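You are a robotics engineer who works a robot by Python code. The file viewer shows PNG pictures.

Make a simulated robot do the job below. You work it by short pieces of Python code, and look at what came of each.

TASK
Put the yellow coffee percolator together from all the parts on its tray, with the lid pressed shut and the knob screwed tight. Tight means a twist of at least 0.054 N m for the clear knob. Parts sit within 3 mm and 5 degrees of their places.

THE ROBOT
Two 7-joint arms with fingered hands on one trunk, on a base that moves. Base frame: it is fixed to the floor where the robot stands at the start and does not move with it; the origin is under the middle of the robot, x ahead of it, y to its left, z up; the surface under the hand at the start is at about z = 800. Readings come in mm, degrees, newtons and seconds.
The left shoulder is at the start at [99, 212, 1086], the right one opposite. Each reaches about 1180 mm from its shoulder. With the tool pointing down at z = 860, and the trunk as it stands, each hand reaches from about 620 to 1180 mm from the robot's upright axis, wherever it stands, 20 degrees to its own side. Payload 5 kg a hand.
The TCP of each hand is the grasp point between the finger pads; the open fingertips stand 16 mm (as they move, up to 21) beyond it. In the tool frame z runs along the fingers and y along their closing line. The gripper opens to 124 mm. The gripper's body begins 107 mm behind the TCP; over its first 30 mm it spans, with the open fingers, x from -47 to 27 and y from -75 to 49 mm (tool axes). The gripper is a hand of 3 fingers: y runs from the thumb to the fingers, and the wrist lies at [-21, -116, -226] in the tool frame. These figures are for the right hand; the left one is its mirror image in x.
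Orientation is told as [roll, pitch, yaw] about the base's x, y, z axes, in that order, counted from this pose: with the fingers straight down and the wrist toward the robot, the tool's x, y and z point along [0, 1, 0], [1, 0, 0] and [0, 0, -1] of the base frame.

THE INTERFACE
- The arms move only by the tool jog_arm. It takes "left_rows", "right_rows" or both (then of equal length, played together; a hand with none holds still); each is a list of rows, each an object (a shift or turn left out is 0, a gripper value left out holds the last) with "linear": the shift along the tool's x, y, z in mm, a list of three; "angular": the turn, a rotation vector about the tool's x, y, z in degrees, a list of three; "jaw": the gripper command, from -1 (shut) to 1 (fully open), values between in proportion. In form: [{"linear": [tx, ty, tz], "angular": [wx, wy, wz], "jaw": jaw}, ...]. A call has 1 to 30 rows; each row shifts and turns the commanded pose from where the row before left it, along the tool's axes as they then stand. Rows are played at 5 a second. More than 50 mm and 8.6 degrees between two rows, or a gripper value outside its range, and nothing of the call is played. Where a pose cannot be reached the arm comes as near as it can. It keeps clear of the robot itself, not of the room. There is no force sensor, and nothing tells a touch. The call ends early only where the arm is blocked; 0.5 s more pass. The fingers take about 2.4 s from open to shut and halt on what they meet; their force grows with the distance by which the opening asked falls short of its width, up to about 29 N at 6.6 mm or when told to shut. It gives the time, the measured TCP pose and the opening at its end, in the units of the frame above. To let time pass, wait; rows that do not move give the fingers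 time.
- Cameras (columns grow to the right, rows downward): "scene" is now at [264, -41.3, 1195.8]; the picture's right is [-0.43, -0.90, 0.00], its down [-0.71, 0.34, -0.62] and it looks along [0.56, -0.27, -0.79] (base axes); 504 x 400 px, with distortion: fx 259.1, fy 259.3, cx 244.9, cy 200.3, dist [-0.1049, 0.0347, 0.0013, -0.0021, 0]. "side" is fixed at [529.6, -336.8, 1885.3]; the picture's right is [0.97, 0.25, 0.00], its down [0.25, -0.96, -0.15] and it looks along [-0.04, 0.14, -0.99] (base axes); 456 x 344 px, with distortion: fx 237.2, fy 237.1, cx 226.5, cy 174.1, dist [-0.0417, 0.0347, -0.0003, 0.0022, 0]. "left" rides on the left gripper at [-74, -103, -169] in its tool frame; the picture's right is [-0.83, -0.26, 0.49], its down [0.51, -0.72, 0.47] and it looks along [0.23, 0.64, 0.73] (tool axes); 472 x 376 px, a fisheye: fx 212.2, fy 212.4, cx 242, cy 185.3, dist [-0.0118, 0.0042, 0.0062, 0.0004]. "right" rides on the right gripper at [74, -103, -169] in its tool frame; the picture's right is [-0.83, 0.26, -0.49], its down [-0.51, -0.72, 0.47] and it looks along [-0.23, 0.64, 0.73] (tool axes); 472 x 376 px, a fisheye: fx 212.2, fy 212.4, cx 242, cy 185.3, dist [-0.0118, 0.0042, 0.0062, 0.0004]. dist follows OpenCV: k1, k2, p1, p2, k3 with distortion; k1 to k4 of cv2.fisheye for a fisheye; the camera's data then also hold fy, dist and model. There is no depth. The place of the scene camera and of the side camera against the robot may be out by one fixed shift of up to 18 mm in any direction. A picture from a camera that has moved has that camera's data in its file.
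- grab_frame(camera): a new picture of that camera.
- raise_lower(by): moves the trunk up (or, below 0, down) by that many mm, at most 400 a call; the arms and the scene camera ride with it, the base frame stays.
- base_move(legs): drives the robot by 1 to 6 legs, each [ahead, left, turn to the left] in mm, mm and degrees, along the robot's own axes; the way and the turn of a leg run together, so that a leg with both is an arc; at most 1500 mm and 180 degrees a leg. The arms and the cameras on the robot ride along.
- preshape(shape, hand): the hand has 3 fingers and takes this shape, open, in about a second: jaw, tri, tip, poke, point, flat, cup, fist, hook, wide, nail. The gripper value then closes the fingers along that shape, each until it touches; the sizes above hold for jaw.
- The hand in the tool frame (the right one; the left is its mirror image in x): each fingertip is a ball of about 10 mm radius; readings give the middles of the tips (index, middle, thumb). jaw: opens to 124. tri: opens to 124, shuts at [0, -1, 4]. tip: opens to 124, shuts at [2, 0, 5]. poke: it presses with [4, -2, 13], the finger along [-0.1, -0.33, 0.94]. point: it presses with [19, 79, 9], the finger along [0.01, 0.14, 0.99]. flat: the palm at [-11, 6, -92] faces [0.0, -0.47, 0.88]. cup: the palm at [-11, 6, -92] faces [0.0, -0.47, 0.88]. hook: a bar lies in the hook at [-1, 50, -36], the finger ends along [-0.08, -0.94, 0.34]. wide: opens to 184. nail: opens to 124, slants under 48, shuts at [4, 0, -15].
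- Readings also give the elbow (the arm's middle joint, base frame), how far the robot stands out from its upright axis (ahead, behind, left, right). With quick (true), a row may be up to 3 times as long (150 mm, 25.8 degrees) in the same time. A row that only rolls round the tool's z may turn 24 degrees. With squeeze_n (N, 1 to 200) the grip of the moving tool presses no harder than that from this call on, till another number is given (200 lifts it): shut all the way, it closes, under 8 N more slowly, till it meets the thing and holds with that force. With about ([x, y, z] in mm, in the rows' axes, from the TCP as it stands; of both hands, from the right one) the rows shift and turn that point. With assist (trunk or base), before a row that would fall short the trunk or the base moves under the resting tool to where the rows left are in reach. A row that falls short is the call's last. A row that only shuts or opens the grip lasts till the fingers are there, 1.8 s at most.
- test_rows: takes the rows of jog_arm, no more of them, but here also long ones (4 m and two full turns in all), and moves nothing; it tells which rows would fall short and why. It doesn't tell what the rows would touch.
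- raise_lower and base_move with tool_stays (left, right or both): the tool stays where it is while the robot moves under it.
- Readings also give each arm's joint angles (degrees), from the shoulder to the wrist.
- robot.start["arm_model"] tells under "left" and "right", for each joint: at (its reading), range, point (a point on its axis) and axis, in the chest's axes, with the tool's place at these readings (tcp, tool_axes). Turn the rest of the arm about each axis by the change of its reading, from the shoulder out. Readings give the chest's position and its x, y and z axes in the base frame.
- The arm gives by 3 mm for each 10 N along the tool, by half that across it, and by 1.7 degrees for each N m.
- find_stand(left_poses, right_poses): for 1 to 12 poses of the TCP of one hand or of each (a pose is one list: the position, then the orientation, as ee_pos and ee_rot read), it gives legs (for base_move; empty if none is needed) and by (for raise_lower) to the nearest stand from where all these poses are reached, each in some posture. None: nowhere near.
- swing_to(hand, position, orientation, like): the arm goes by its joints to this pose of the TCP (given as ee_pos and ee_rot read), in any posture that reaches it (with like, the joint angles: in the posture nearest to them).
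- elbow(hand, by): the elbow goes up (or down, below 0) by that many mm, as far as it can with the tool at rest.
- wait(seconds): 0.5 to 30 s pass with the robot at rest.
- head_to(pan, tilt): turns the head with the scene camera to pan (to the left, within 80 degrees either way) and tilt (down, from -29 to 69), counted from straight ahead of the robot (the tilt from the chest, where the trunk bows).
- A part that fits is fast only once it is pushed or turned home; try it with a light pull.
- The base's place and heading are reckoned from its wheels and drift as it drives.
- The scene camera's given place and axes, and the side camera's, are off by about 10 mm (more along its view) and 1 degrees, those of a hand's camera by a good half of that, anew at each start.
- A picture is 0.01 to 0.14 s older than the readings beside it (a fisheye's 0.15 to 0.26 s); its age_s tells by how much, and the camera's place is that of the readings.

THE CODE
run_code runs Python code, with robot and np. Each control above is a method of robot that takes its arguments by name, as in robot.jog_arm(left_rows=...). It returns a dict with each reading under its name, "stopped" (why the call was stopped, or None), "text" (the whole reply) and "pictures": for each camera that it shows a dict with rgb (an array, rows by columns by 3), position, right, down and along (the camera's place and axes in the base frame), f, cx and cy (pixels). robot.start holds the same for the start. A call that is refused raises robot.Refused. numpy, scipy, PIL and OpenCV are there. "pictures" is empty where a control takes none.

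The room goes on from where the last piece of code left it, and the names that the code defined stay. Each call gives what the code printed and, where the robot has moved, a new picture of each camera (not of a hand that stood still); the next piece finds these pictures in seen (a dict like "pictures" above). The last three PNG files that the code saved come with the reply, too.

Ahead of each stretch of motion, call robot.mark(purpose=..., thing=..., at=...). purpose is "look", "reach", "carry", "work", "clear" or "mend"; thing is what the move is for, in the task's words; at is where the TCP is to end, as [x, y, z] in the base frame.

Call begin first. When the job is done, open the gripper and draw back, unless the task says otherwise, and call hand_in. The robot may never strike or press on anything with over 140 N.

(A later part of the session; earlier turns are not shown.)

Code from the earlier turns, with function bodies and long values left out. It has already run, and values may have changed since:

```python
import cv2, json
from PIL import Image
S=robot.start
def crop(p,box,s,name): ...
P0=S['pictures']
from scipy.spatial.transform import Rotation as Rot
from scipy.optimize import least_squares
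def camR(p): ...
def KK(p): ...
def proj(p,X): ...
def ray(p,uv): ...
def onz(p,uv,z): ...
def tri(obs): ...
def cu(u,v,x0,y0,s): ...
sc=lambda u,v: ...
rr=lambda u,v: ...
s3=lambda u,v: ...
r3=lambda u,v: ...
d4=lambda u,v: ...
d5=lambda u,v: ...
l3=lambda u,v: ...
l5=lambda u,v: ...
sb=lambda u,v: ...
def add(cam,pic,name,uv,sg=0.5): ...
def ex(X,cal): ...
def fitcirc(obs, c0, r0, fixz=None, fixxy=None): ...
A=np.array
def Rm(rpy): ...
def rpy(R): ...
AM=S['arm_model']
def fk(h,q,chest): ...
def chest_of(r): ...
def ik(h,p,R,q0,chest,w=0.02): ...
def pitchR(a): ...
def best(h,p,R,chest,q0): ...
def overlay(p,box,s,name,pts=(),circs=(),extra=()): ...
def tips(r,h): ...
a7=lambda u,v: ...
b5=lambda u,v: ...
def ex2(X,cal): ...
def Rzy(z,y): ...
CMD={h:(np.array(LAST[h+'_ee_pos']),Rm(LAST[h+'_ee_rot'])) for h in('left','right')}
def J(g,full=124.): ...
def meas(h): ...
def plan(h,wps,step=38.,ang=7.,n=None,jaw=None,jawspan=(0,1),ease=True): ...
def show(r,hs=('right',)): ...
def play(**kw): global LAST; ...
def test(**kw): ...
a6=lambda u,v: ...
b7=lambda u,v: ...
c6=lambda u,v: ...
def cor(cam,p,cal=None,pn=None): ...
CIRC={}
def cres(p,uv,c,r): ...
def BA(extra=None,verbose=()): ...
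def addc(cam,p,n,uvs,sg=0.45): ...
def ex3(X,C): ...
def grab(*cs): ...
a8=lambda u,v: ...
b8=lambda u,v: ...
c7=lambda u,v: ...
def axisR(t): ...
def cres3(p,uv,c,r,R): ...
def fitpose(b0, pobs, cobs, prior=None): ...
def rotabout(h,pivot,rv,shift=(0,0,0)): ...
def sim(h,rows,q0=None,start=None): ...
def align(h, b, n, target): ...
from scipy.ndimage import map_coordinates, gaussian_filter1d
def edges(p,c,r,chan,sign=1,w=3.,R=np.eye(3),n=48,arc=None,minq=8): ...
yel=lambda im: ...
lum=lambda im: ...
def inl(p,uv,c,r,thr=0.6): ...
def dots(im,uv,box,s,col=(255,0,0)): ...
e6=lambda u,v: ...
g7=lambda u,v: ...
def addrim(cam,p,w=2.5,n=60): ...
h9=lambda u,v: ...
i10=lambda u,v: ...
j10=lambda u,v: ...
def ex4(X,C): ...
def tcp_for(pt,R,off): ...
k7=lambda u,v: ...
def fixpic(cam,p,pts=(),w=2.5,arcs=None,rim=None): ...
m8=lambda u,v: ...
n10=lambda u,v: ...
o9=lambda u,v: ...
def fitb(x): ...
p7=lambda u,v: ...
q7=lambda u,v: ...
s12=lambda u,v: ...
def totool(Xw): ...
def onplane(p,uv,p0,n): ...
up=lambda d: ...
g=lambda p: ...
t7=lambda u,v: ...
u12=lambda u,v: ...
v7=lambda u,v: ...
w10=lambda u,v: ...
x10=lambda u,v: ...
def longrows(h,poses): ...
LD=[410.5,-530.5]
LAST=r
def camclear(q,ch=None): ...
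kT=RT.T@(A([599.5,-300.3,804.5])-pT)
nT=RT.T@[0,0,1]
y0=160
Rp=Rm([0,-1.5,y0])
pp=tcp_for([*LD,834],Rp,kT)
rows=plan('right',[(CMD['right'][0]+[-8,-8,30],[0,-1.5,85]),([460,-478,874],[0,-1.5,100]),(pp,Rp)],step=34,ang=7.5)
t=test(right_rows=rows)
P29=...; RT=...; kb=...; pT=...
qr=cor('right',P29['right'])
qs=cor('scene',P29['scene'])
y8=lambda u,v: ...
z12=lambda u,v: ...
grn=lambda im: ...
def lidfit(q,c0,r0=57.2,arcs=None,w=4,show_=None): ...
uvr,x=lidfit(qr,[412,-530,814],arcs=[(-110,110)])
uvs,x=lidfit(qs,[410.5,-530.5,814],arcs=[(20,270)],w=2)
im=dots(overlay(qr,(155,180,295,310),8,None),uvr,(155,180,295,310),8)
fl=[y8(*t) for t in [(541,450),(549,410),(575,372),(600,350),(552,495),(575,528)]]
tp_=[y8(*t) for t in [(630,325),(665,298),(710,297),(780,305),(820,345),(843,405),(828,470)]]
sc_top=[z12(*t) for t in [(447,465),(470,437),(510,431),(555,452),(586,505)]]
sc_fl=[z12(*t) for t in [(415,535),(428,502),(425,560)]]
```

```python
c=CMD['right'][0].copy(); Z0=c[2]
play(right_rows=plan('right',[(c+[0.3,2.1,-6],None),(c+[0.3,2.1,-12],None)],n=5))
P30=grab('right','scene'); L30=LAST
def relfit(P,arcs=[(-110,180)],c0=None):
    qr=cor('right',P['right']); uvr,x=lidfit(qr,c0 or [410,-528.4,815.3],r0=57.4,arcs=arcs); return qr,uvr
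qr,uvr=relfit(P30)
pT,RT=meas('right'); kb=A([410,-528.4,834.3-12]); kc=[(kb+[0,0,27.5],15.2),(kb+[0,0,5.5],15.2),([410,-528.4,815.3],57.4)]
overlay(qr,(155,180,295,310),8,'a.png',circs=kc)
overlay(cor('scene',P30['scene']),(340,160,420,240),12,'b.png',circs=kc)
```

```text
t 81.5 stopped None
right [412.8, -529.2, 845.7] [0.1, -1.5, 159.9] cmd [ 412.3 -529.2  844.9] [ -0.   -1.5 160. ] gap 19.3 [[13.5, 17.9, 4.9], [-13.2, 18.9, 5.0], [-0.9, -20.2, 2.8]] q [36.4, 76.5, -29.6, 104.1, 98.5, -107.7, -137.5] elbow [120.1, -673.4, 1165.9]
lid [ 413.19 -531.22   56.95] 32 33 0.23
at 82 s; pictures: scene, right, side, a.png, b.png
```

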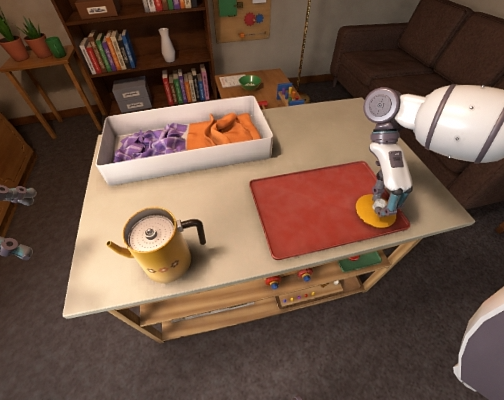

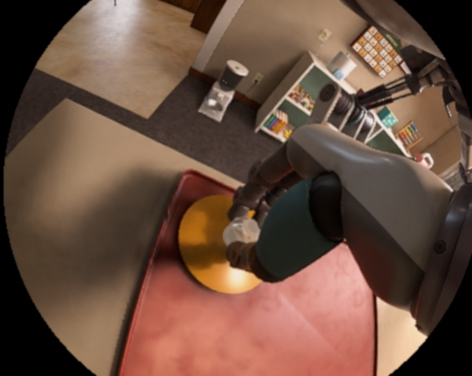

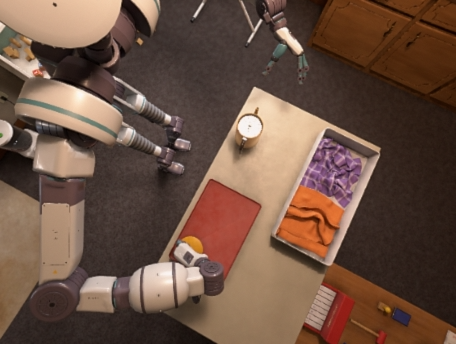

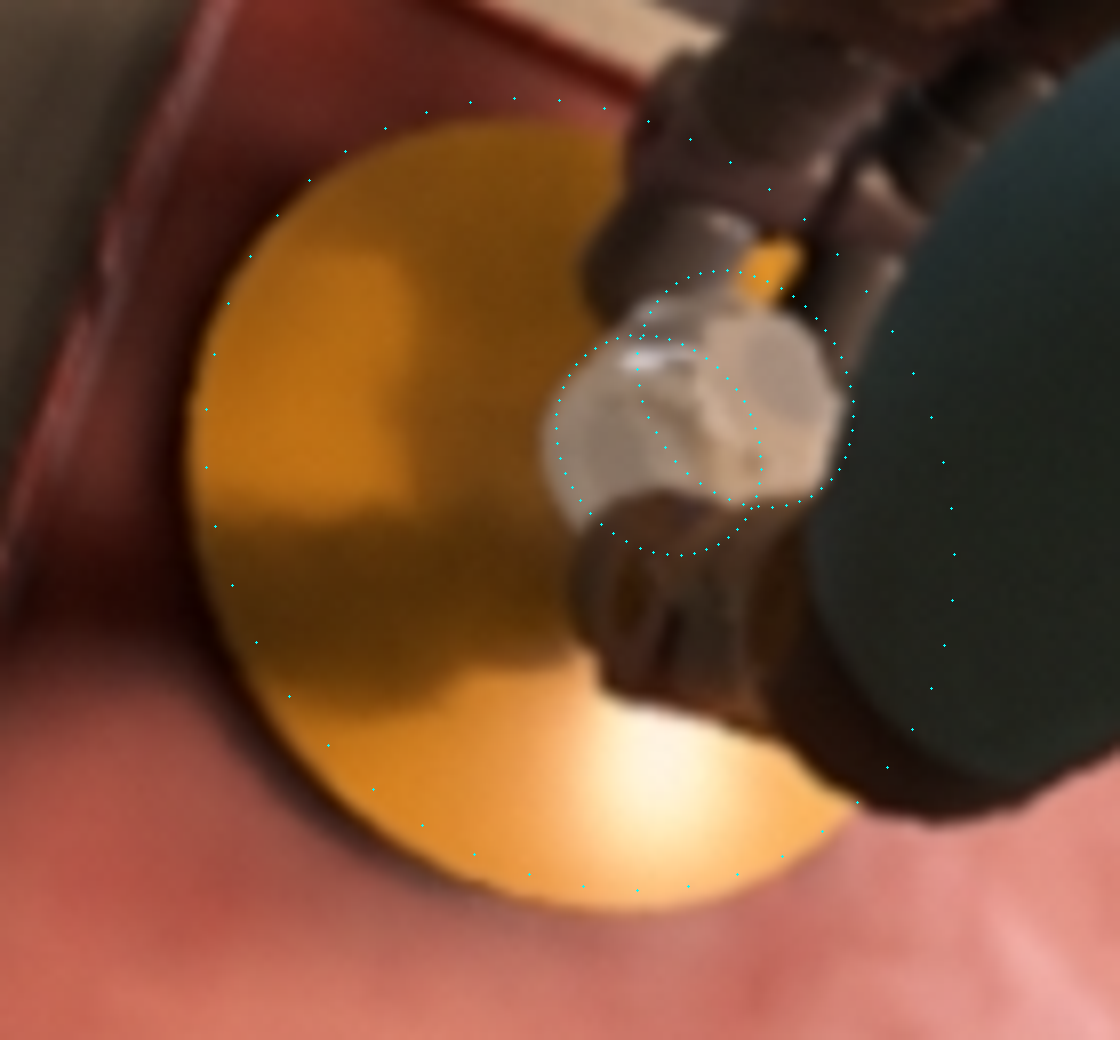

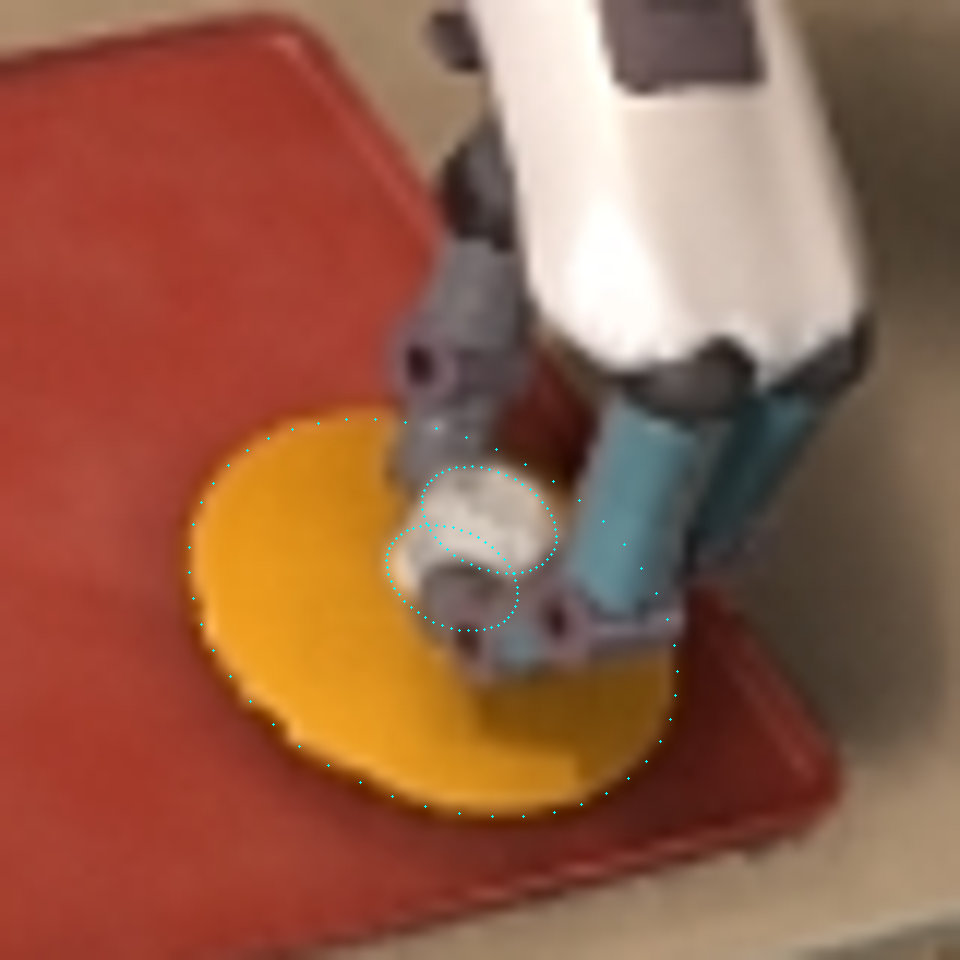

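```python
RTC=np.array([[-0.83,0.26,-0.49],[-0.51,-0.72,0.47],[-0.23,0.64,0.73]])
def toolpic(p):
    """the right picture with its camera given in the tool frame"""
    q=dict(p); q.update(TP0); return cor('right',q,pn=np.zeros(6))
_R=Rm(S['right_ee_rot']); _p=P0['right']
TP0=dict(position=A([74.,-103,-169]),right=_R.T@_p['right'],down=_R.T@_p['down'],along=_R.T@_p['along']); print(_R.T@(_p['position']-S['right_ee_pos']),TP0)
def lidtool(p,c0=(0,1,30),save=None,fixr=57.4):
    q=toolpic(p); Rl=Rot.from_rotvec([np.radians(1.5),0,0]).as_matrix(); c=A(c0,float)
    for w in(4,2):
        uv=edges(q,c,fixr,grn,-1,w=w,R=Rl,n=50,arc=(-52,92),minq=4)
        s=least_squares(lambda x:cres3(q,uv,x,fixr,Rl),c,loss='cauchy',f_scale=.3); c=s.x
    s1=least_squares(lambda x:cres3(q,uv,np.r_[KXY,x],fixr,Rl),[c[2]],loss='cauchy',f_scale=.3)
    print('lid in tool',c,'n',len(uv),'rms',np.sqrt(np.mean(s.fun**2)).round(2),'| z on knob axis',s1.x,np.sqrt(np.mean(s1.fun**2)).round(2))
    if save: Image.fromarray(dots(overlay(q,(165,175,285,305),7,None),uv,(165,175,285,305),7)).save(save)
    return c
KXY=A([0,1.]); lidtool(P29['right'],(1,3,42)); c30=lidtool(P30['right'],(0,1,31),'a.png'); KXY=c30[:2]
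def twist(y1,dz,ang=8.,axisT=None):
    p,R=CMD['right']; a=p+R@(kT if axisT is None else axisT); y=rpy(R)[2]; N=int(np.ceil(abs(y1-y)/ang+1)); w=np.ones(N); w[0]=w[-1]=.5; t=np.cumsum(w)/w.sum(); rows=[]; p0,R0_=p,R
    for u in t:
        D=Rot.from_euler('z',(y1-y)*u,degrees=True).as_matrix(); pn=a+D@(p-a)+[0,0,dz(u) if callable(dz) else dz*u]; Rn=D@R
        rows.append({'linear':(R0_.T@(pn-p0)).round(3).tolist(),'angular':np.degrees(Rot.from_matrix(R0_.T@Rn).as_rotvec()).round(4).tolist()}); p0,R0_=pn,Rn
    return rows
for y1 in(-20,-50,-70): rows=twist(y1,-3); print(y1,len(rows)); test(right_rows=rows)
```

```text
[  73.6  -104.2  -169.73] {'position': array([  74., -103., -169.]), 'right': array([-0.83,  0.26, -0.49]), 'down': array([-0.51, -0.72,  0.47]), 'along': array([-0.23,  0.64,  0.73])}
lid in tool [-2.18  0.26 39.57] n 46 rms 0.23 | z on knob axis [42.04] 1.61
lid in tool [ 0.15 -0.45 30.12] n 45 rms 0.18 | z on knob axis [32.88] 0.24
-20 24
every row is in reach
right fingertips at the last pose, as now bent (base frame): [[431.0, -523.0, 838.0], [423.0, -548.0, 839.0], [391.0, -523.0, 839.0]]
-50 28
every row is in reach
right fingertips at the last pose, as now bent (base frame): [[432.0, -534.0, 837.0], [413.0, -552.0, 838.0], [398.0, -513.0, 838.0]]
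-70 30
every row is in reach
right fingertips at the last pose, as now bent (base frame): [[429.0, -541.0, 837.0], [405.0, -551.0, 838.0], [404.0, -510.0, 838.0]]
at 82 s; pictures: scene, side, a.png
```

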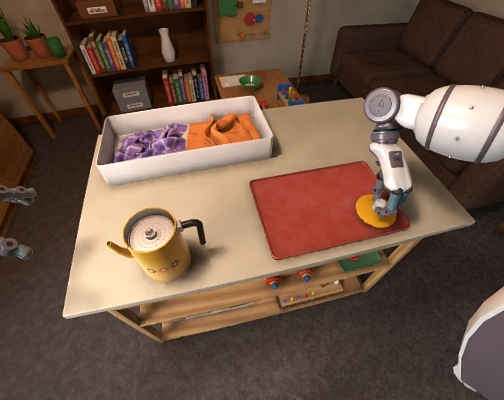

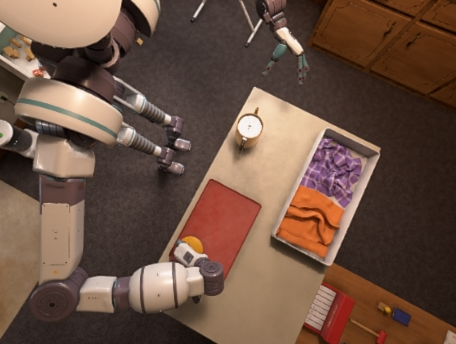

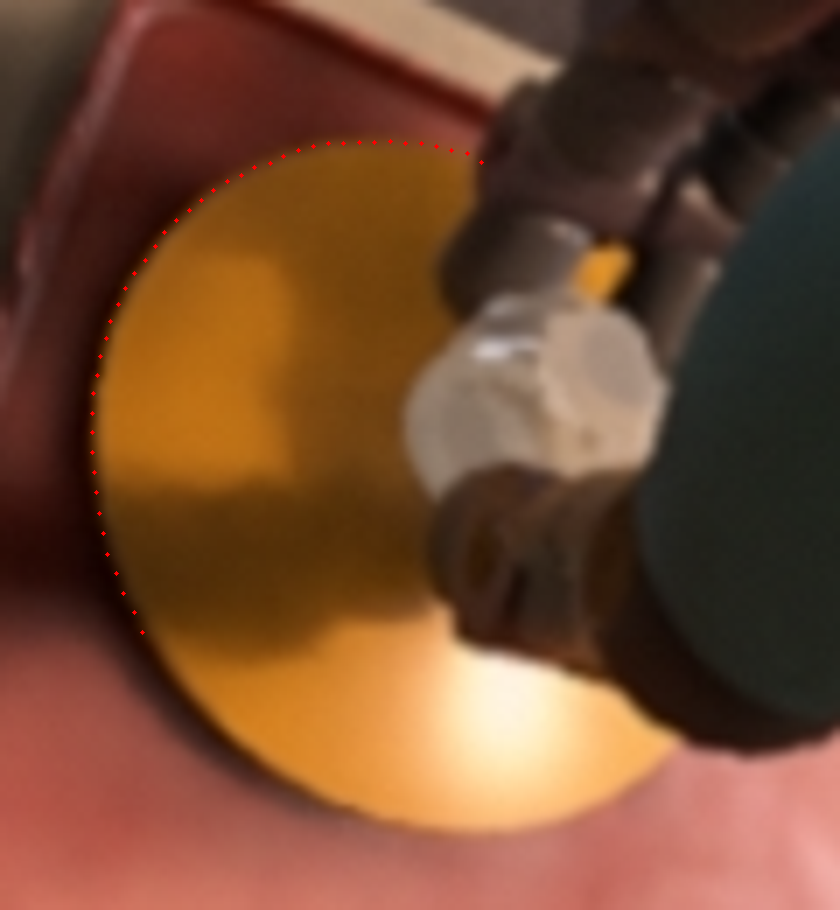

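```python
def lidtool(p,c0=(0,0,30),save=None,fixr=57.4,Rl=None):
    q=toolpic(p); Rl=Rot.from_rotvec([np.radians(1.5),0,0]).as_matrix() if Rl is None else Rl; c=A(c0,float)
    for w in(4,2):
        uv=edges(q,c,fixr,grn,-1,w=w,R=Rl,n=70,arc=(-118,92),minq=4)
        s=least_squares(lambda x:cres3(q,uv,x,fixr,Rl),c,loss='cauchy',f_scale=.3); c=s.x
    s1=least_squares(lambda x:cres3(q,uv,np.r_[KXY,x],fixr,Rl),[c[2]],loss='cauchy',f_scale=.3)
    print('lid in tool',c,'n',len(uv),'rms',np.sqrt(np.mean(s.fun**2)).round(2),'| z on knob axis',s1.x,np.sqrt(np.mean(s1.fun**2)).round(2))
    if save: Image.fromarray(dots(overlay(q,(165,175,285,305),7,None),uv,(165,175,285,305),7)).save(save)
    return c
c30=lidtool(P30['right']); KXY=c30[:2]; lidtool(P30['right'])
robot.mark(purpose="work",thing="clear knob",at=[411,-529,841])
rows=twist(40,lambda u:-(min(1,u/0.12)*1.8+1.4*u))
play(right_rows=rows,squeeze_n=22); print(camclear(A(LAST['right_joint angles'])))
P31=grab('right','scene'); L31=LAST
lidtool(P31['right'],c30,'a.png')
overlay(cor('scene',P31['scene']),(340,160,420,240),12,'b.png',circs=kc[2:])
```

```text
lid in tool [ 0.06  0.48 31.6 ] n 65 rms 0.2 | z on knob axis [29.79] 0.38
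lid in tool [ 0.06  0.48 31.6 ] n 65 rms 0.2 | z on knob axis [31.6] 0.2
t 85.1 stopped None
right [411.0, -531.9, 843.3] [0.1, -1.5, 39.7] cmd [ 409.4 -529.3  841.7] [ 0.  -1.5 40. ] gap 19.2 [[12.3, 17.5, 4.7], [-11.6, 17.6, 4.6], [0.6, -20.2, 3.2]] q [39.0, 107.4, -63.4, 117.1, 154.4, -14.8, -86.8] elbow [42.4, -676.4, 1395.3]
(108, 26)
lid in tool [ 0.18  0.15 27.11] n 65 rms 0.27 | z on knob axis [27.65] 0.29
at 85 s; pictures: scene, right, side, a.png, b.png
```

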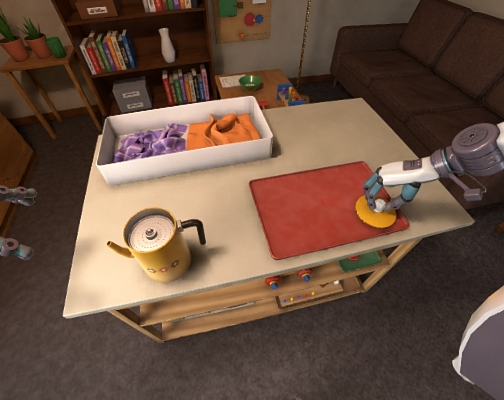

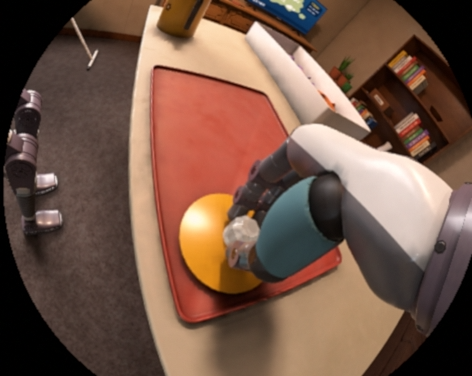

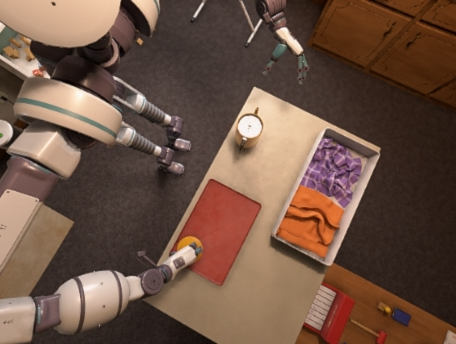

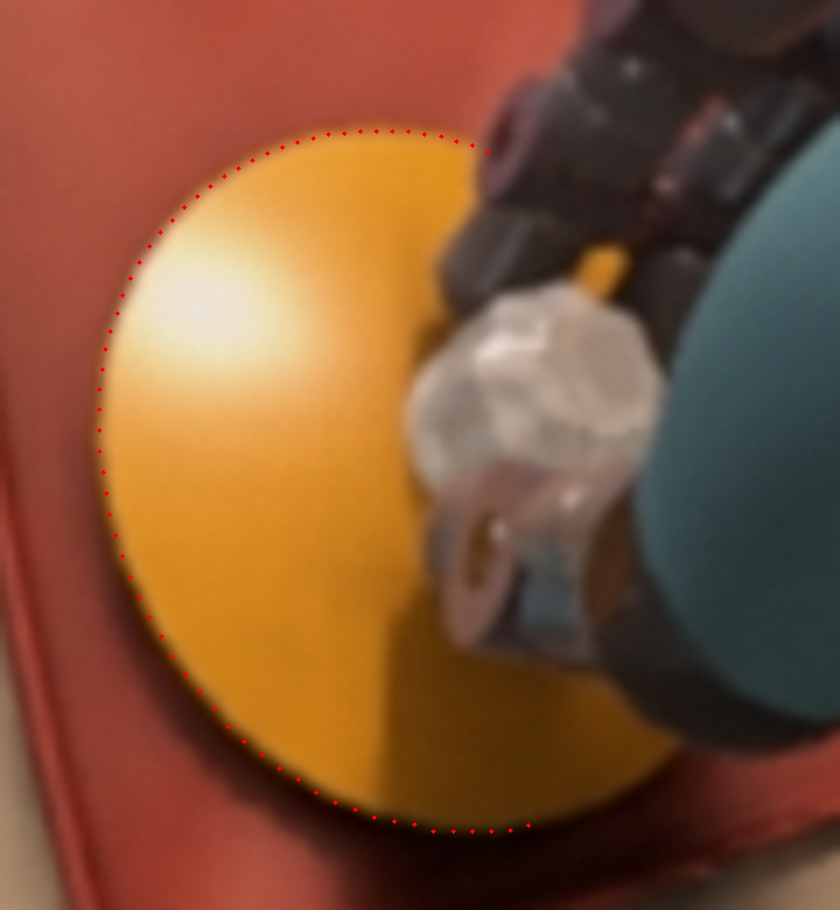

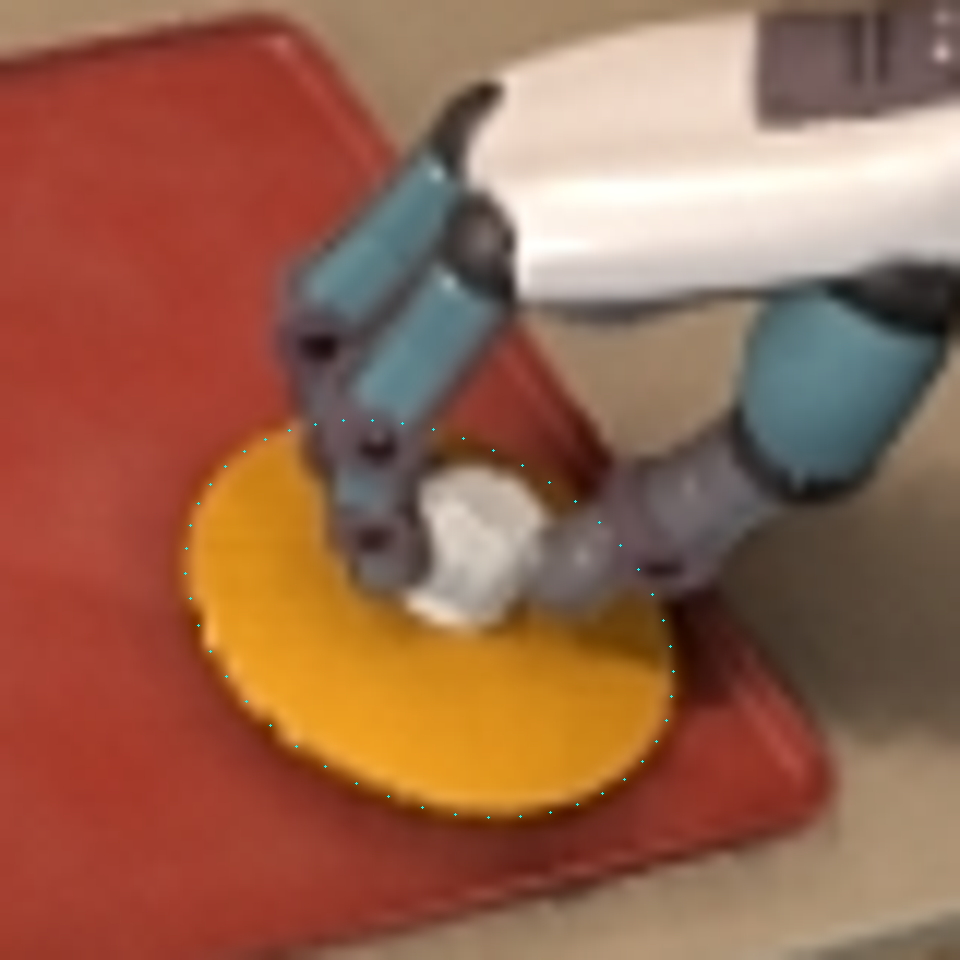

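```python
rows=twist(-30,-1)
s_=sim('right',rows)
for q,el,e in s_[::2]: print(q.round(),el.round(),round(e,1))
def swivel(h,q,p,R,ez):
    ch=chest_of(LAST); lo,hi=A(AM[h]['range']).T
    for z in np.linspace(fk(h,q,ch)[2][3][2],ez,8):
        q0=q
        def f(q):
            a,b,Jp=fk(h,q,ch); return np.r_[a-p,np.degrees(Rot.from_matrix(b@R.T).as_rotvec())*4,(Jp[3][2]-z)*.2,(q-q0)*0.005]
        q=least_squares(f,np.clip(q0,lo+.1,hi-.1),bounds=(lo,hi)).x
    return q
for ez in(1200,1100,1000):
    q=swivel('right',A(LAST['right_joint angles']),*CMD['right'],ez); print('elbow',ez,q.round())
    for q_,el,e in sim('right',twist(-70,-1),q0=q)[::3]: print('  ',q_.round(),el.round(),round(e,1),camclear(q_))
```

```text
[ 39. 108. -64. 119. 155. -11. -85.] [  43. -677. 1402.] 0.0
[ 35. 110. -63. 123. 161.   3. -79.] [  47. -673. 1416.] 0.0
[ 26. 111. -58. 127. 163.  18. -67.] [  69. -669. 1432.] 0.0
[  6. 117. -44. 131. 163.  33. -47.] [ 139. -651. 1462.] 0.0
[-20. 135. -32. 134. 163.  49. -13.] [ 301. -566. 1500.] 0.0
elbow 1200 [ 134.  114. -133.  117.   99.  -43.  -46.]
   [ 134.  115. -133.  119.   95.  -41.  -40.] [ -96. -658. 1200.] 0.0 (111, -12)
   [ 138.  121. -136.  125.   65.  -40.   -0.] [-132. -636. 1166.] 0.0 (109, 25)
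   [ 150.  129. -143.  131.   40.  -55.   30.] [-151. -595. 1088.] 0.0 (98, 53)
   [ 142.  116. -146.  135.   22.  -64.   75.] [ -97. -650. 1166.] 0.0 (49, 100)
   [ 135.  101. -146.  136.   23.  -81.  111.] [   4. -686. 1231.] 0.0 (38, 105)
elbow 1100 [ 154.  124. -141.  117.   90.  -58.  -44.]
   [ 153.  125. -141.  119.   87.  -56.  -40.] [-118. -616. 1097.] 0.0 (105, -36)
   [ 155.  132. -141.  125.   65.  -55.  -10.] [-148. -580. 1058.] 0.0 (112, -2)
   [ 162.  141. -144.  131.   41.  -65.   17.] [-152. -530.  994.] 0.0 (108, 26)
   [ 167.  146. -146.  135.   27.  -76.   37.] [-141. -496.  955.] 15.6 (100, 50)
   [ 169.  146. -146.  136.   21.  -87.   57.] [-131. -496.  949.] 46.1 (87, 70)
elbow 1000 [ 168.  136. -142.  117.   82.  -73.  -46.]
   [ 168.  137. -141.  119.   79.  -72.  -42.] [-110. -555.  995.] 0.0 (93, -61)
   [ 168.  144. -140.  125.   61.  -70.  -18.] [-130. -509.  959.] 0.0 (107, -31)
   [ 167.  146. -143.  131.   41.  -69.   11.] [-143. -498.  957.] 0.0 (111, 14)
   [ 167.  146. -146.  135.   27.  -76.   37.] [-141. -496.  955.] 15.6 (100, 50)
   [ 169.  146. -146.  136.   21.  -87.   57.] [-131. -496.  949.] 46.1 (87, 70)
at 85 s; pictures: none, as the robot has not moved
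```

```python
play(right_rows=twist(-20,-1.2)); print(camclear(A(LAST['right_joint angles'])))
P32=grab('right','scene'); L32=LAST
lidtool(P32['right'],(0,0,27))
Image.fromarray(np.hstack([overlay(toolpic(p['right']),(205,200,275,265),7,None,circs=[([-0.3,1,17.4],15.2),([-0.3,1,-4.6],15.2)]) for p in (P30,P31,P32)])).save('a.png')
overlay(cor('scene',P32['scene']),(340,160,420,240),12,'b.png',circs=kc[2:])
```

```text
t 87.5 stopped None
right [411.4, -528.6, 842.0] [-0.1, -1.8, -20.1] cmd [ 409.3 -527.6  840.5] [  0.   -1.5 -20. ] gap 19.1 [[12.9, 17.3, 4.9], [-11.6, 17.6, 4.6], [-0.1, -20.5, 3.2]] q [-7.2, 123.9, -36.5, 133.2, 164.1, 42.6, -31.7] elbow [211.7, -618.7, 1484.3]
(70, 86)
lid in tool [-0.09  0.61 27.16] n 64 rms 0.16 | z on knob axis [26.82] 0.18
at 87 s; pictures: scene, right, side, a.png, b.png
```

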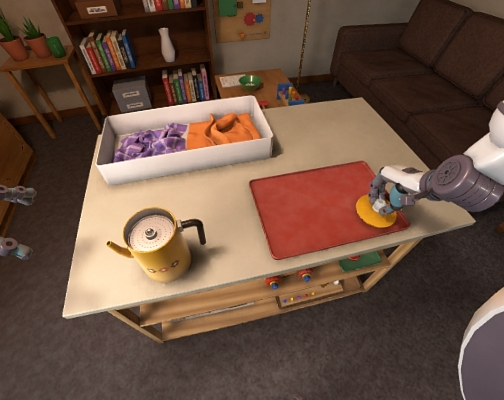

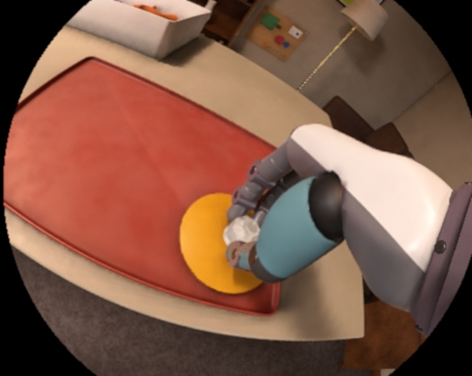

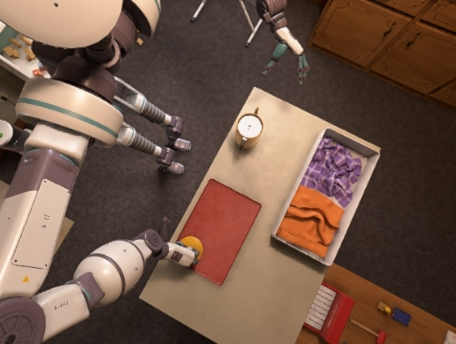

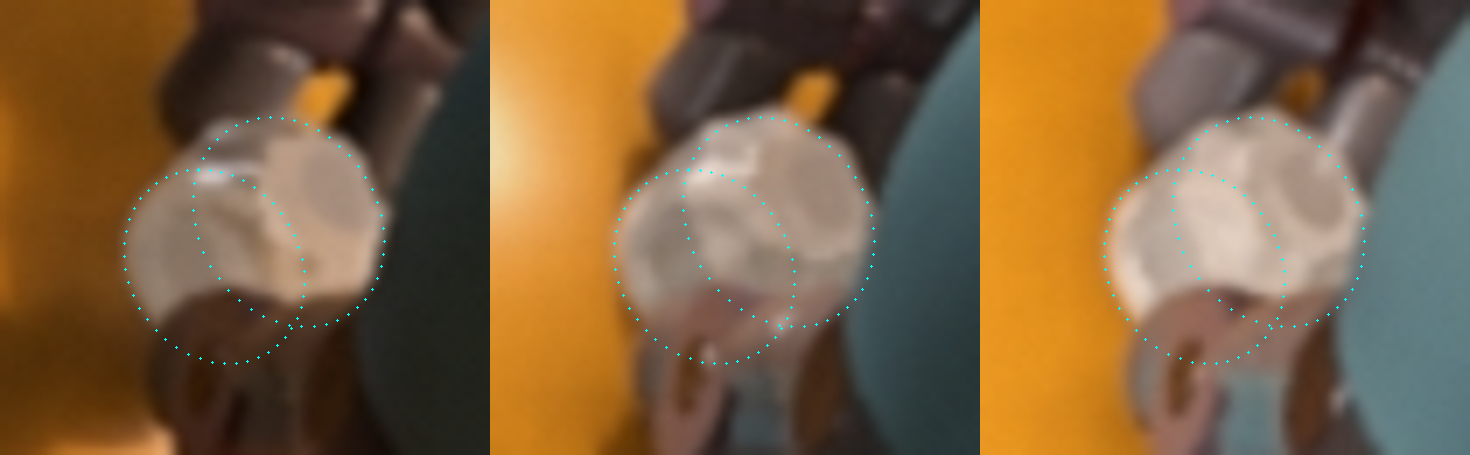

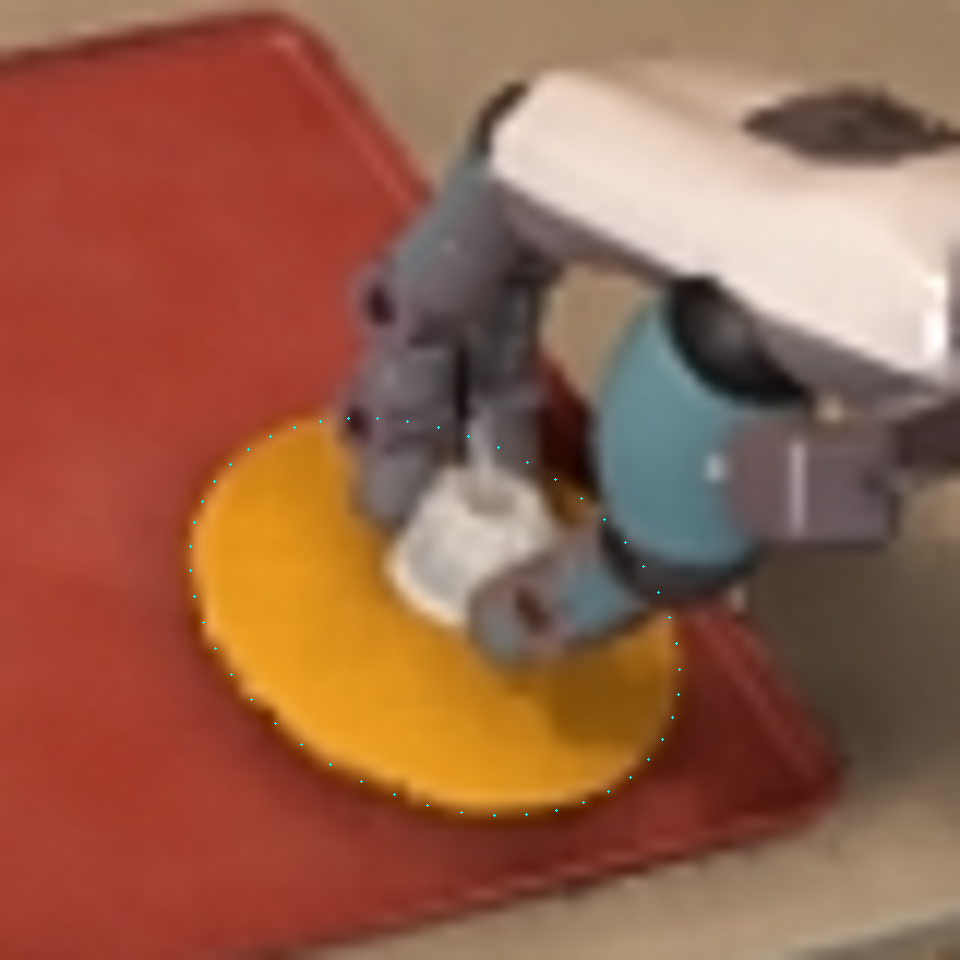

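```python
robot.mark(purpose="work",thing="clear knob",at=[412,-529,842])
play(right_rows=[{'linear':[0,0,-0.8],'jaw':J(24)},{'linear':[0,0,-0.8],'jaw':J(34)},{'jaw':J(44)},{'jaw':J(44)}])
P33=grab('right')
rows=twist(160,0,ang=8.4); print(len(rows)); t=test(right_rows=rows)
if 'every row' in t:
    play(right_rows=rows); print(camclear(A(LAST['right_joint angles'])))
    P34=grab('right','scene'); L34=LAST
    lidtool(P33['right'],(0,0,27)); lidtool(P34['right'],(0,0,27))
    Image.fromarray(np.hstack([overlay(toolpic(p['right']),(205,200,275,265),7,None,circs=[([-0.3,1,17.4],15.2),([-0.3,1,-4.6],15.2)]) for p in (P30,P33,P34)])).save('a.png')
    overlay(cor('scene',P34['scene']),(340,160,420,240),12,'b.png',circs=kc[2:])
```

```text
t 89.4 stopped None
right [409.6, -529.3, 842.6] [-0.1, -1.4, -20.0] cmd [ 409.3 -527.6  842.1] [  0.   -1.5 -20. ] gap 43.9 [[13.1, 32.9, 4.7], [-12.0, 31.3, 4.5], [0.3, -33.2, 2.6]] q [-9.6, 126.3, -35.9, 133.2, 162.2, 42.8, -27.6] elbow [230.1, -610.7, 1492.3]
23
every row is in reach
right fingertips at the last pose, as now bent (base frame): [[378.0, -532.0, 837.0], [387.0, -508.0, 838.0], [443.0, -542.0, 838.0]]
t 94.7 stopped None
right [412.2, -530.6, 842.3] [-0.2, -1.4, 160.2] cmd [ 412.2 -529.2  842.1] [ -0.   -1.5 160. ] gap 44.0 [[13.1, 32.9, 4.7], [-12.0, 31.3, 4.5], [0.3, -33.2, 2.6]] q [-28.1, 133.5, -8.0, 104.1, -35.4, 59.8, 14.0] elbow [335.7, -561.5, 1462.2]
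(108, 27)
lid in tool [ 0.56  1.22 26.32] n 65 rms 0.2 | z on knob axis [24.46] 0.5
lid in tool [ 0.34  0.84 26.51] n 65 rms 0.22 | z on knob axis [25.77] 0.33
at 95 s; pictures: scene, right, side, a.png, b.png
```

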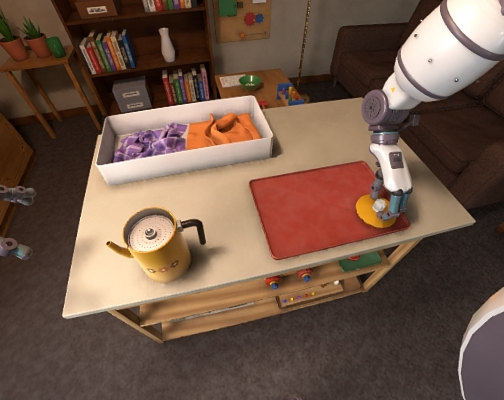

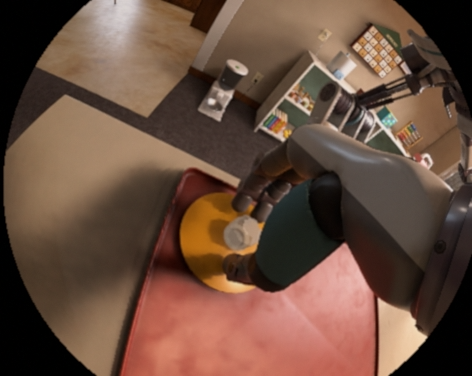

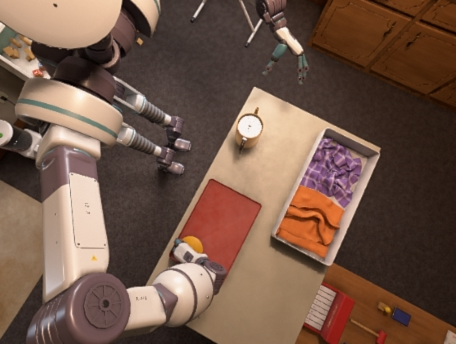

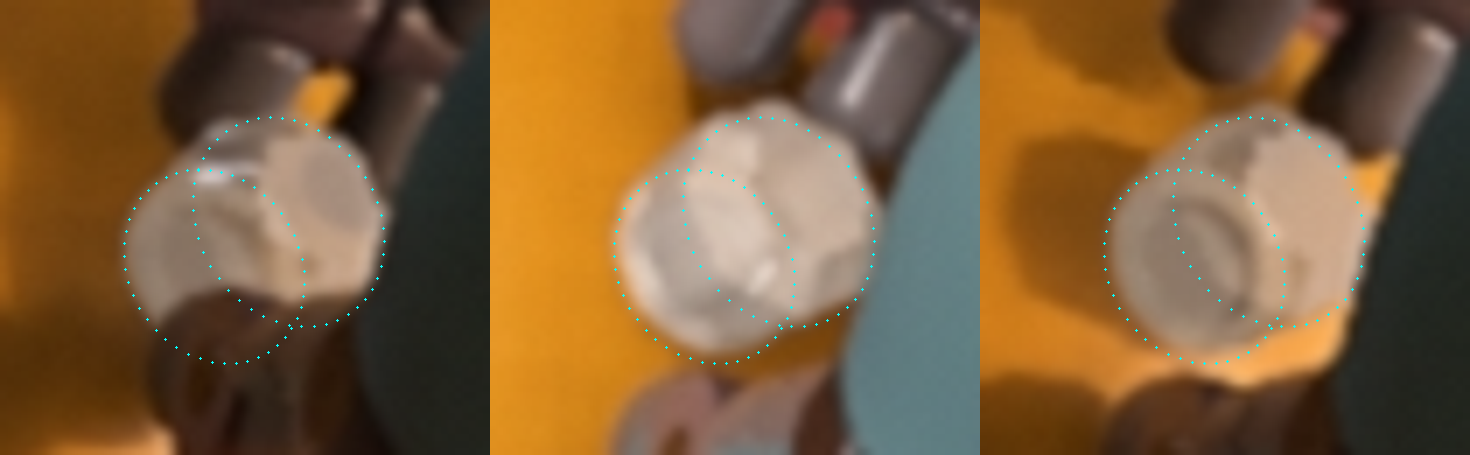

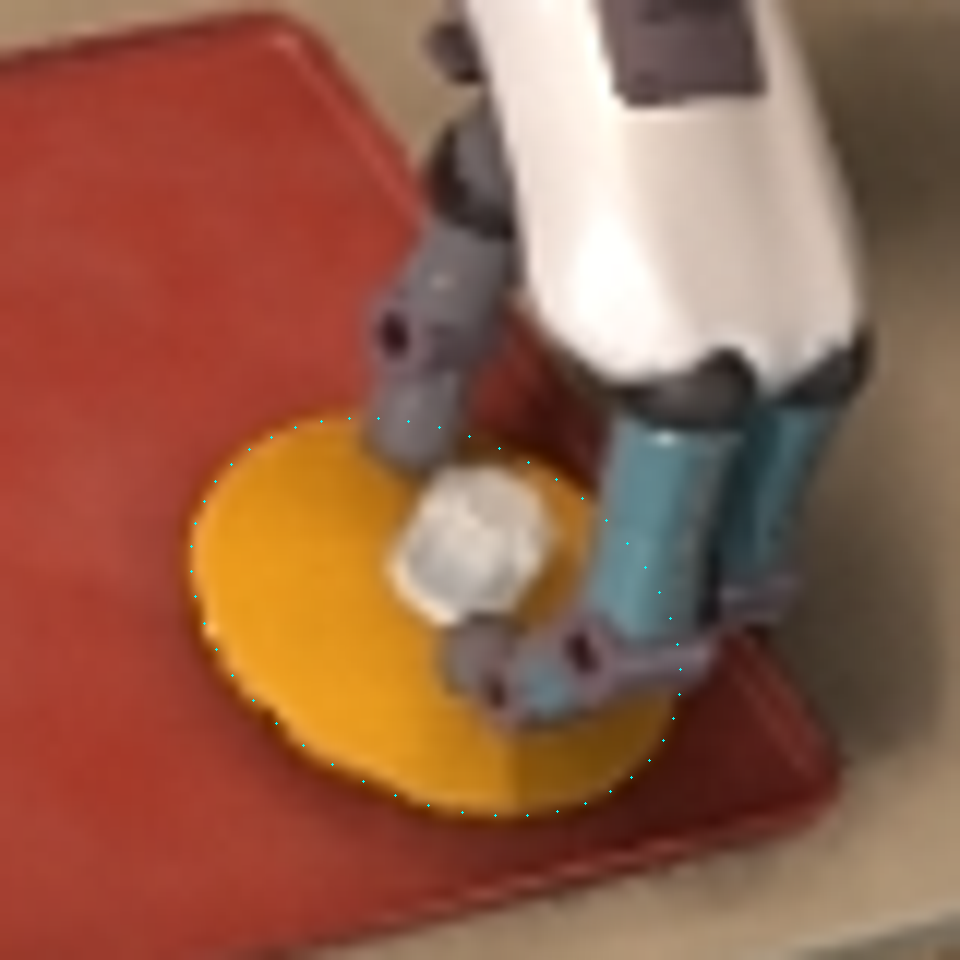

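```python
play(right_rows=[{'jaw':-1}],squeeze_n=22)
P35=grab('right'); lidtool(P35['right'],(0,0,27))
kT=A([0.,0.8,21])
rows=twist(-20,lambda u:-(min(1,u/0.1)*2.2+1.2*u)); print(len(rows)); t=test(right_rows=rows)
if 'every row' in t:
    play(right_rows=rows); print(camclear(A(LAST['right_joint angles'])))
    P36=grab('right','scene'); L36=LAST
    lidtool(P36['right'],(0,0,26))
    Image.fromarray(np.hstack([overlay(toolpic(p['right']),(205,200,275,265),7,None,circs=[([-0.3,1,17.4],15.2),([-0.3,1,-4.6],15.2)]) for p in (P32,P35,P36)])).save('a.png')
    Image.fromarray(np.hstack([overlay(cor('scene',p['scene']),(345,180,415,240),10,None) for p in (P32,P36)])).save('b.png')
```

```text
t 96.7 stopped None
right [412.5, -530.7, 842.0] [-0.2, -1.4, 160.1] cmd [ 412.2 -529.2  842.1] [ -0.   -1.5 160. ] gap 21.4 [[11.7, 18.7, 4.7], [-12.6, 18.9, 3.9], [1.0, -18.9, 3.0]] q [-28.2, 133.5, -8.0, 104.0, -35.3, 59.8, 14.1] elbow [337.3, -563.8, 1457.0]
lid in tool [-0.07  1.03 26.48] n 64 rms 0.22 | z on knob axis [25.23] 0.3
24
every row is in reach
right fingertips at the last pose, as now bent (base frame): [[432.0, -525.0, 833.0], [423.0, -548.0, 834.0], [391.0, -523.0, 834.0]]
t 102.2 stopped None
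right [410.1, -528.2, 837.8] [0.2, -1.5, -19.7] cmd [ 409.7 -528.3  838.7] [  0.   -1.5 -20. ] gap 19.6 [[12.9, 17.7, 4.4], [-13.0, 19.2, 3.6], [0.0, -18.8, 2.9]] q [72.2, 104.7, -93.2, 132.6, 13.8, -41.1, 92.6] elbow [-8.8, -683.5, 1338.0]
(43, 103)
lid in tool [-0.36  1.38 23.68] n 64 rms 0.22 | z on knob axis [21.79] 0.42
at 102 s; pictures: scene, right, side, a.png, b.png
```

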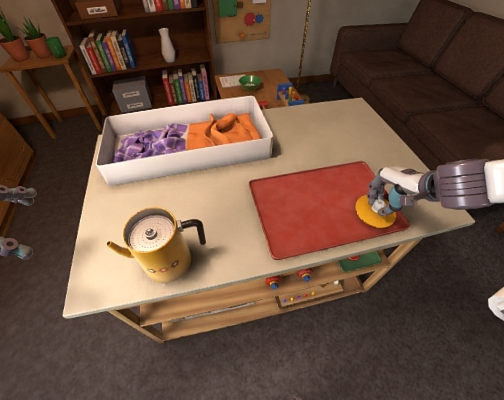

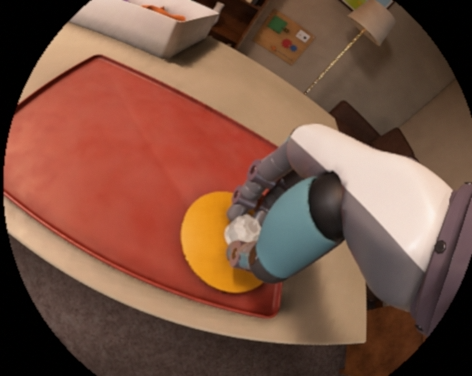

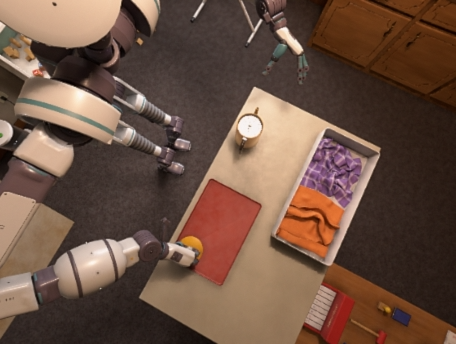

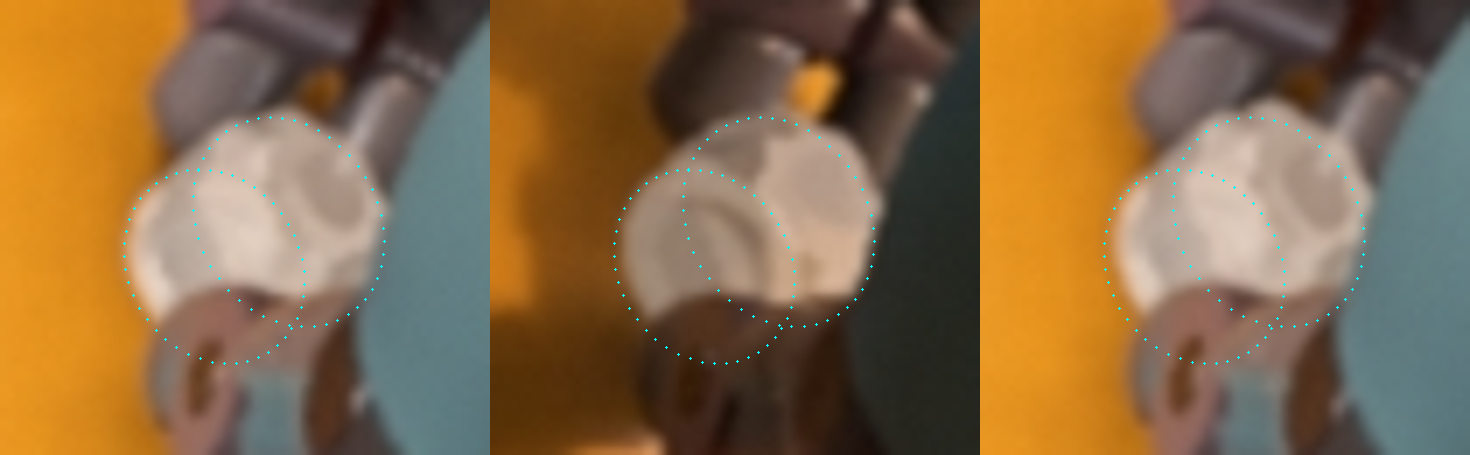

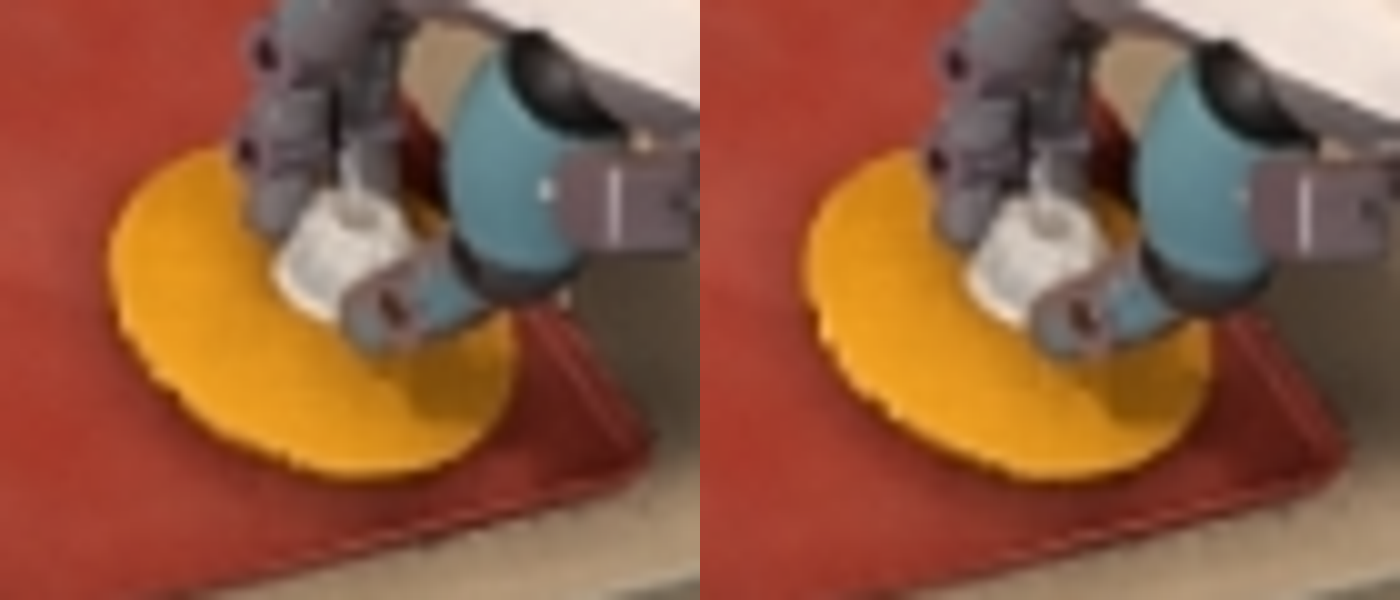

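```python
def shift(pa,pb,box):
    g=lambda p:cv2.GaussianBlur(p['rgb'][...,2].astype(np.float32),(0,0),.6)
    a,b=g(pa),g(pb); x0,y0,x1,y1=box; yy,xx=np.mgrid[y0:y1,x0:x1]
    s=least_squares(lambda x:(map_coordinates(b,[yy+x[1],xx+x[0]],order=1)*x[2]+x[3]-a[y0:y1,x0:x1]).ravel(),[0.5,-0.5,1,0],loss='soft_l1',f_scale=5,diff_step=1e-2,x_scale=[1,1,.1,10]); return s.x[:2]
d=shift(P32['right'],P36['right'],(220,222,246,238)); q=toolpic(P36['right'])
c0=A([0,1,8.]); Jm=np.array([(proj(q,c0+e)-proj(q,c0))[0] for e in np.eye(3)]).T; print(d,Jm)
dl=A([-0.36+0.09,1.38-0.61]); print('knob dz',np.linalg.lstsq(Jm[:,2:],d-Jm[:,:2]@dl,rcond=None)[0],'lid dz',23.68-27.16)
for yE in(85,110,130):
    Rp=Rm([0,-1.5,yE])
    rows=plan('right',[(CMD['right'][0]+[0,0,30],None),([450,-380,960],[0,-1.5,25]),([515,-100,1012],[0,-1.5,yE-25]),([533,38,1000],Rp)],step=32,ang=7)
    s_=sim('right',rows); print(yE,len(rows))
    for q_,el,e in s_[::4]+[s_[-1]]: print('  ',q_.round(),el.round(),round(e,1),camclear(q_))
```

```text
[ 1.09 -1.04] [[-0.83  0.26 -0.48]
 [-0.43 -0.84  0.29]]
knob dz [-1.49] lid dz -3.4800000000000004
85 23
   [ 72. 106. -91. 134.  17. -42.  91.] [ -15. -682. 1349.] 0.0 (43, 103)
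   [ 62. 111. -73. 138.  36. -28.  61.] [ -18. -672. 1398.] 0.0 (77, 81)
   [ 52. 103. -52. 140.  62. -31.  28.] [  39. -684. 1367.] 0.0 (96, 57)
   [ 59.  83. -45. 141.  70. -52.  16.] [ 131. -683. 1231.] 0.0 (106, 35)
   [ 70.  60. -49. 136.  71. -68.  10.] [ 268. -613. 1123.] 0.0 (111, 14)
   [ 77.  42. -56. 126.  76. -73.  -5.] [ 376. -509. 1079.] 0.0 (110, -15)
   [ 78.  37. -58. 123.  78. -73. -10.] [ 399. -476. 1072.] 0.0 (109, -24)
110 23
   [ 72. 106. -91. 134.  17. -42.  91.] [ -15. -682. 1349.] 0.0 (43, 103)
   [ 62. 111. -73. 138.  36. -28.  61.] [ -18. -672. 1398.] 0.0 (77, 81)
   [ 52. 103. -52. 139.  66. -30.  23.] [  40. -684. 1368.] 0.0 (98, 53)
   [ 59.  82. -43. 137.  83. -52.  -5.] [ 137. -682. 1224.] 0.0 (111, 8)
   [ 71.  57. -49. 130.  89. -70. -20.] [ 285. -601. 1117.] 0.0 (106, -33)
   [ 78.  38. -56. 119.  92. -79. -33.] [ 397. -484. 1079.] 0.0 (94, -61)
   [ 80.  33. -58. 115.  93. -81. -37.] [ 420. -448. 1074.] 0.0 (89, -68)
130 25
   [ 72. 106. -91. 134.  17. -42.  91.] [ -15. -682. 1350.] 0.0 (43, 103)
   [ 62. 110. -73. 138.  37. -29.  60.] [ -17. -672. 1397.] 0.0 (77, 80)
   [ 52. 103. -52. 139.  68. -30.  20.] [  40. -684. 1367.] 0.0 (99, 51)
   [ 57.  85. -43. 135.  90. -49. -15.] [ 117. -687. 1248.] 0.0 (112, 0)
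   [ 68.  64. -46. 128.  97. -70. -32.] [ 244. -630. 1139.] 0.0 (100, -49)
   [ 77.  44. -53. 119. 100. -84. -46.] [ 369. -523. 1091.] 0.0 (79, -78)
   [ 82.  29. -59. 109. 101. -90. -56.] [ 441. -416. 1078.] 0.0 (63, -92)
   [ 82.  29. -59. 109. 101. -90. -56.] [ 441. -416. 1078.] 0.0 (63, -92)
at 102 s; pictures: none, as the robot has not moved
```

```python
robot.mark(purpose="carry",thing="lid",at=[533,38,980])
c=CMD['right'][0].copy()
play(right_rows=plan('right',[(c+[0,0,24],None)],n=5))
P37=grab('right','scene'); L37=LAST
lidtool(P37['right'],(0,1,24),'a.png')
overlay(cor('scene',P37['scene']),(345,165,425,240),10,'b.png')
```

```text
t 103.6 stopped None
right [409.4, -529.8, 861.2] [0.0, -1.4, -19.7] cmd [ 409.7 -528.3  862.7] [  0.   -1.5 -20. ] gap 19.6 [[12.0, 18.2, 4.2], [-12.8, 17.8, 4.5], [-0.1, -20.4, 3.1]] q [71.7, 106.7, -90.2, 134.1, 17.7, -41.1, 89.6] elbow [-16.8, -679.0, 1355.0]
lid in tool [ 0.04  0.79 23.07] n 64 rms 0.26 | z on knob axis [22.29] 0.27
at 104 s; pictures: scene, right, side, a.png, b.png
```

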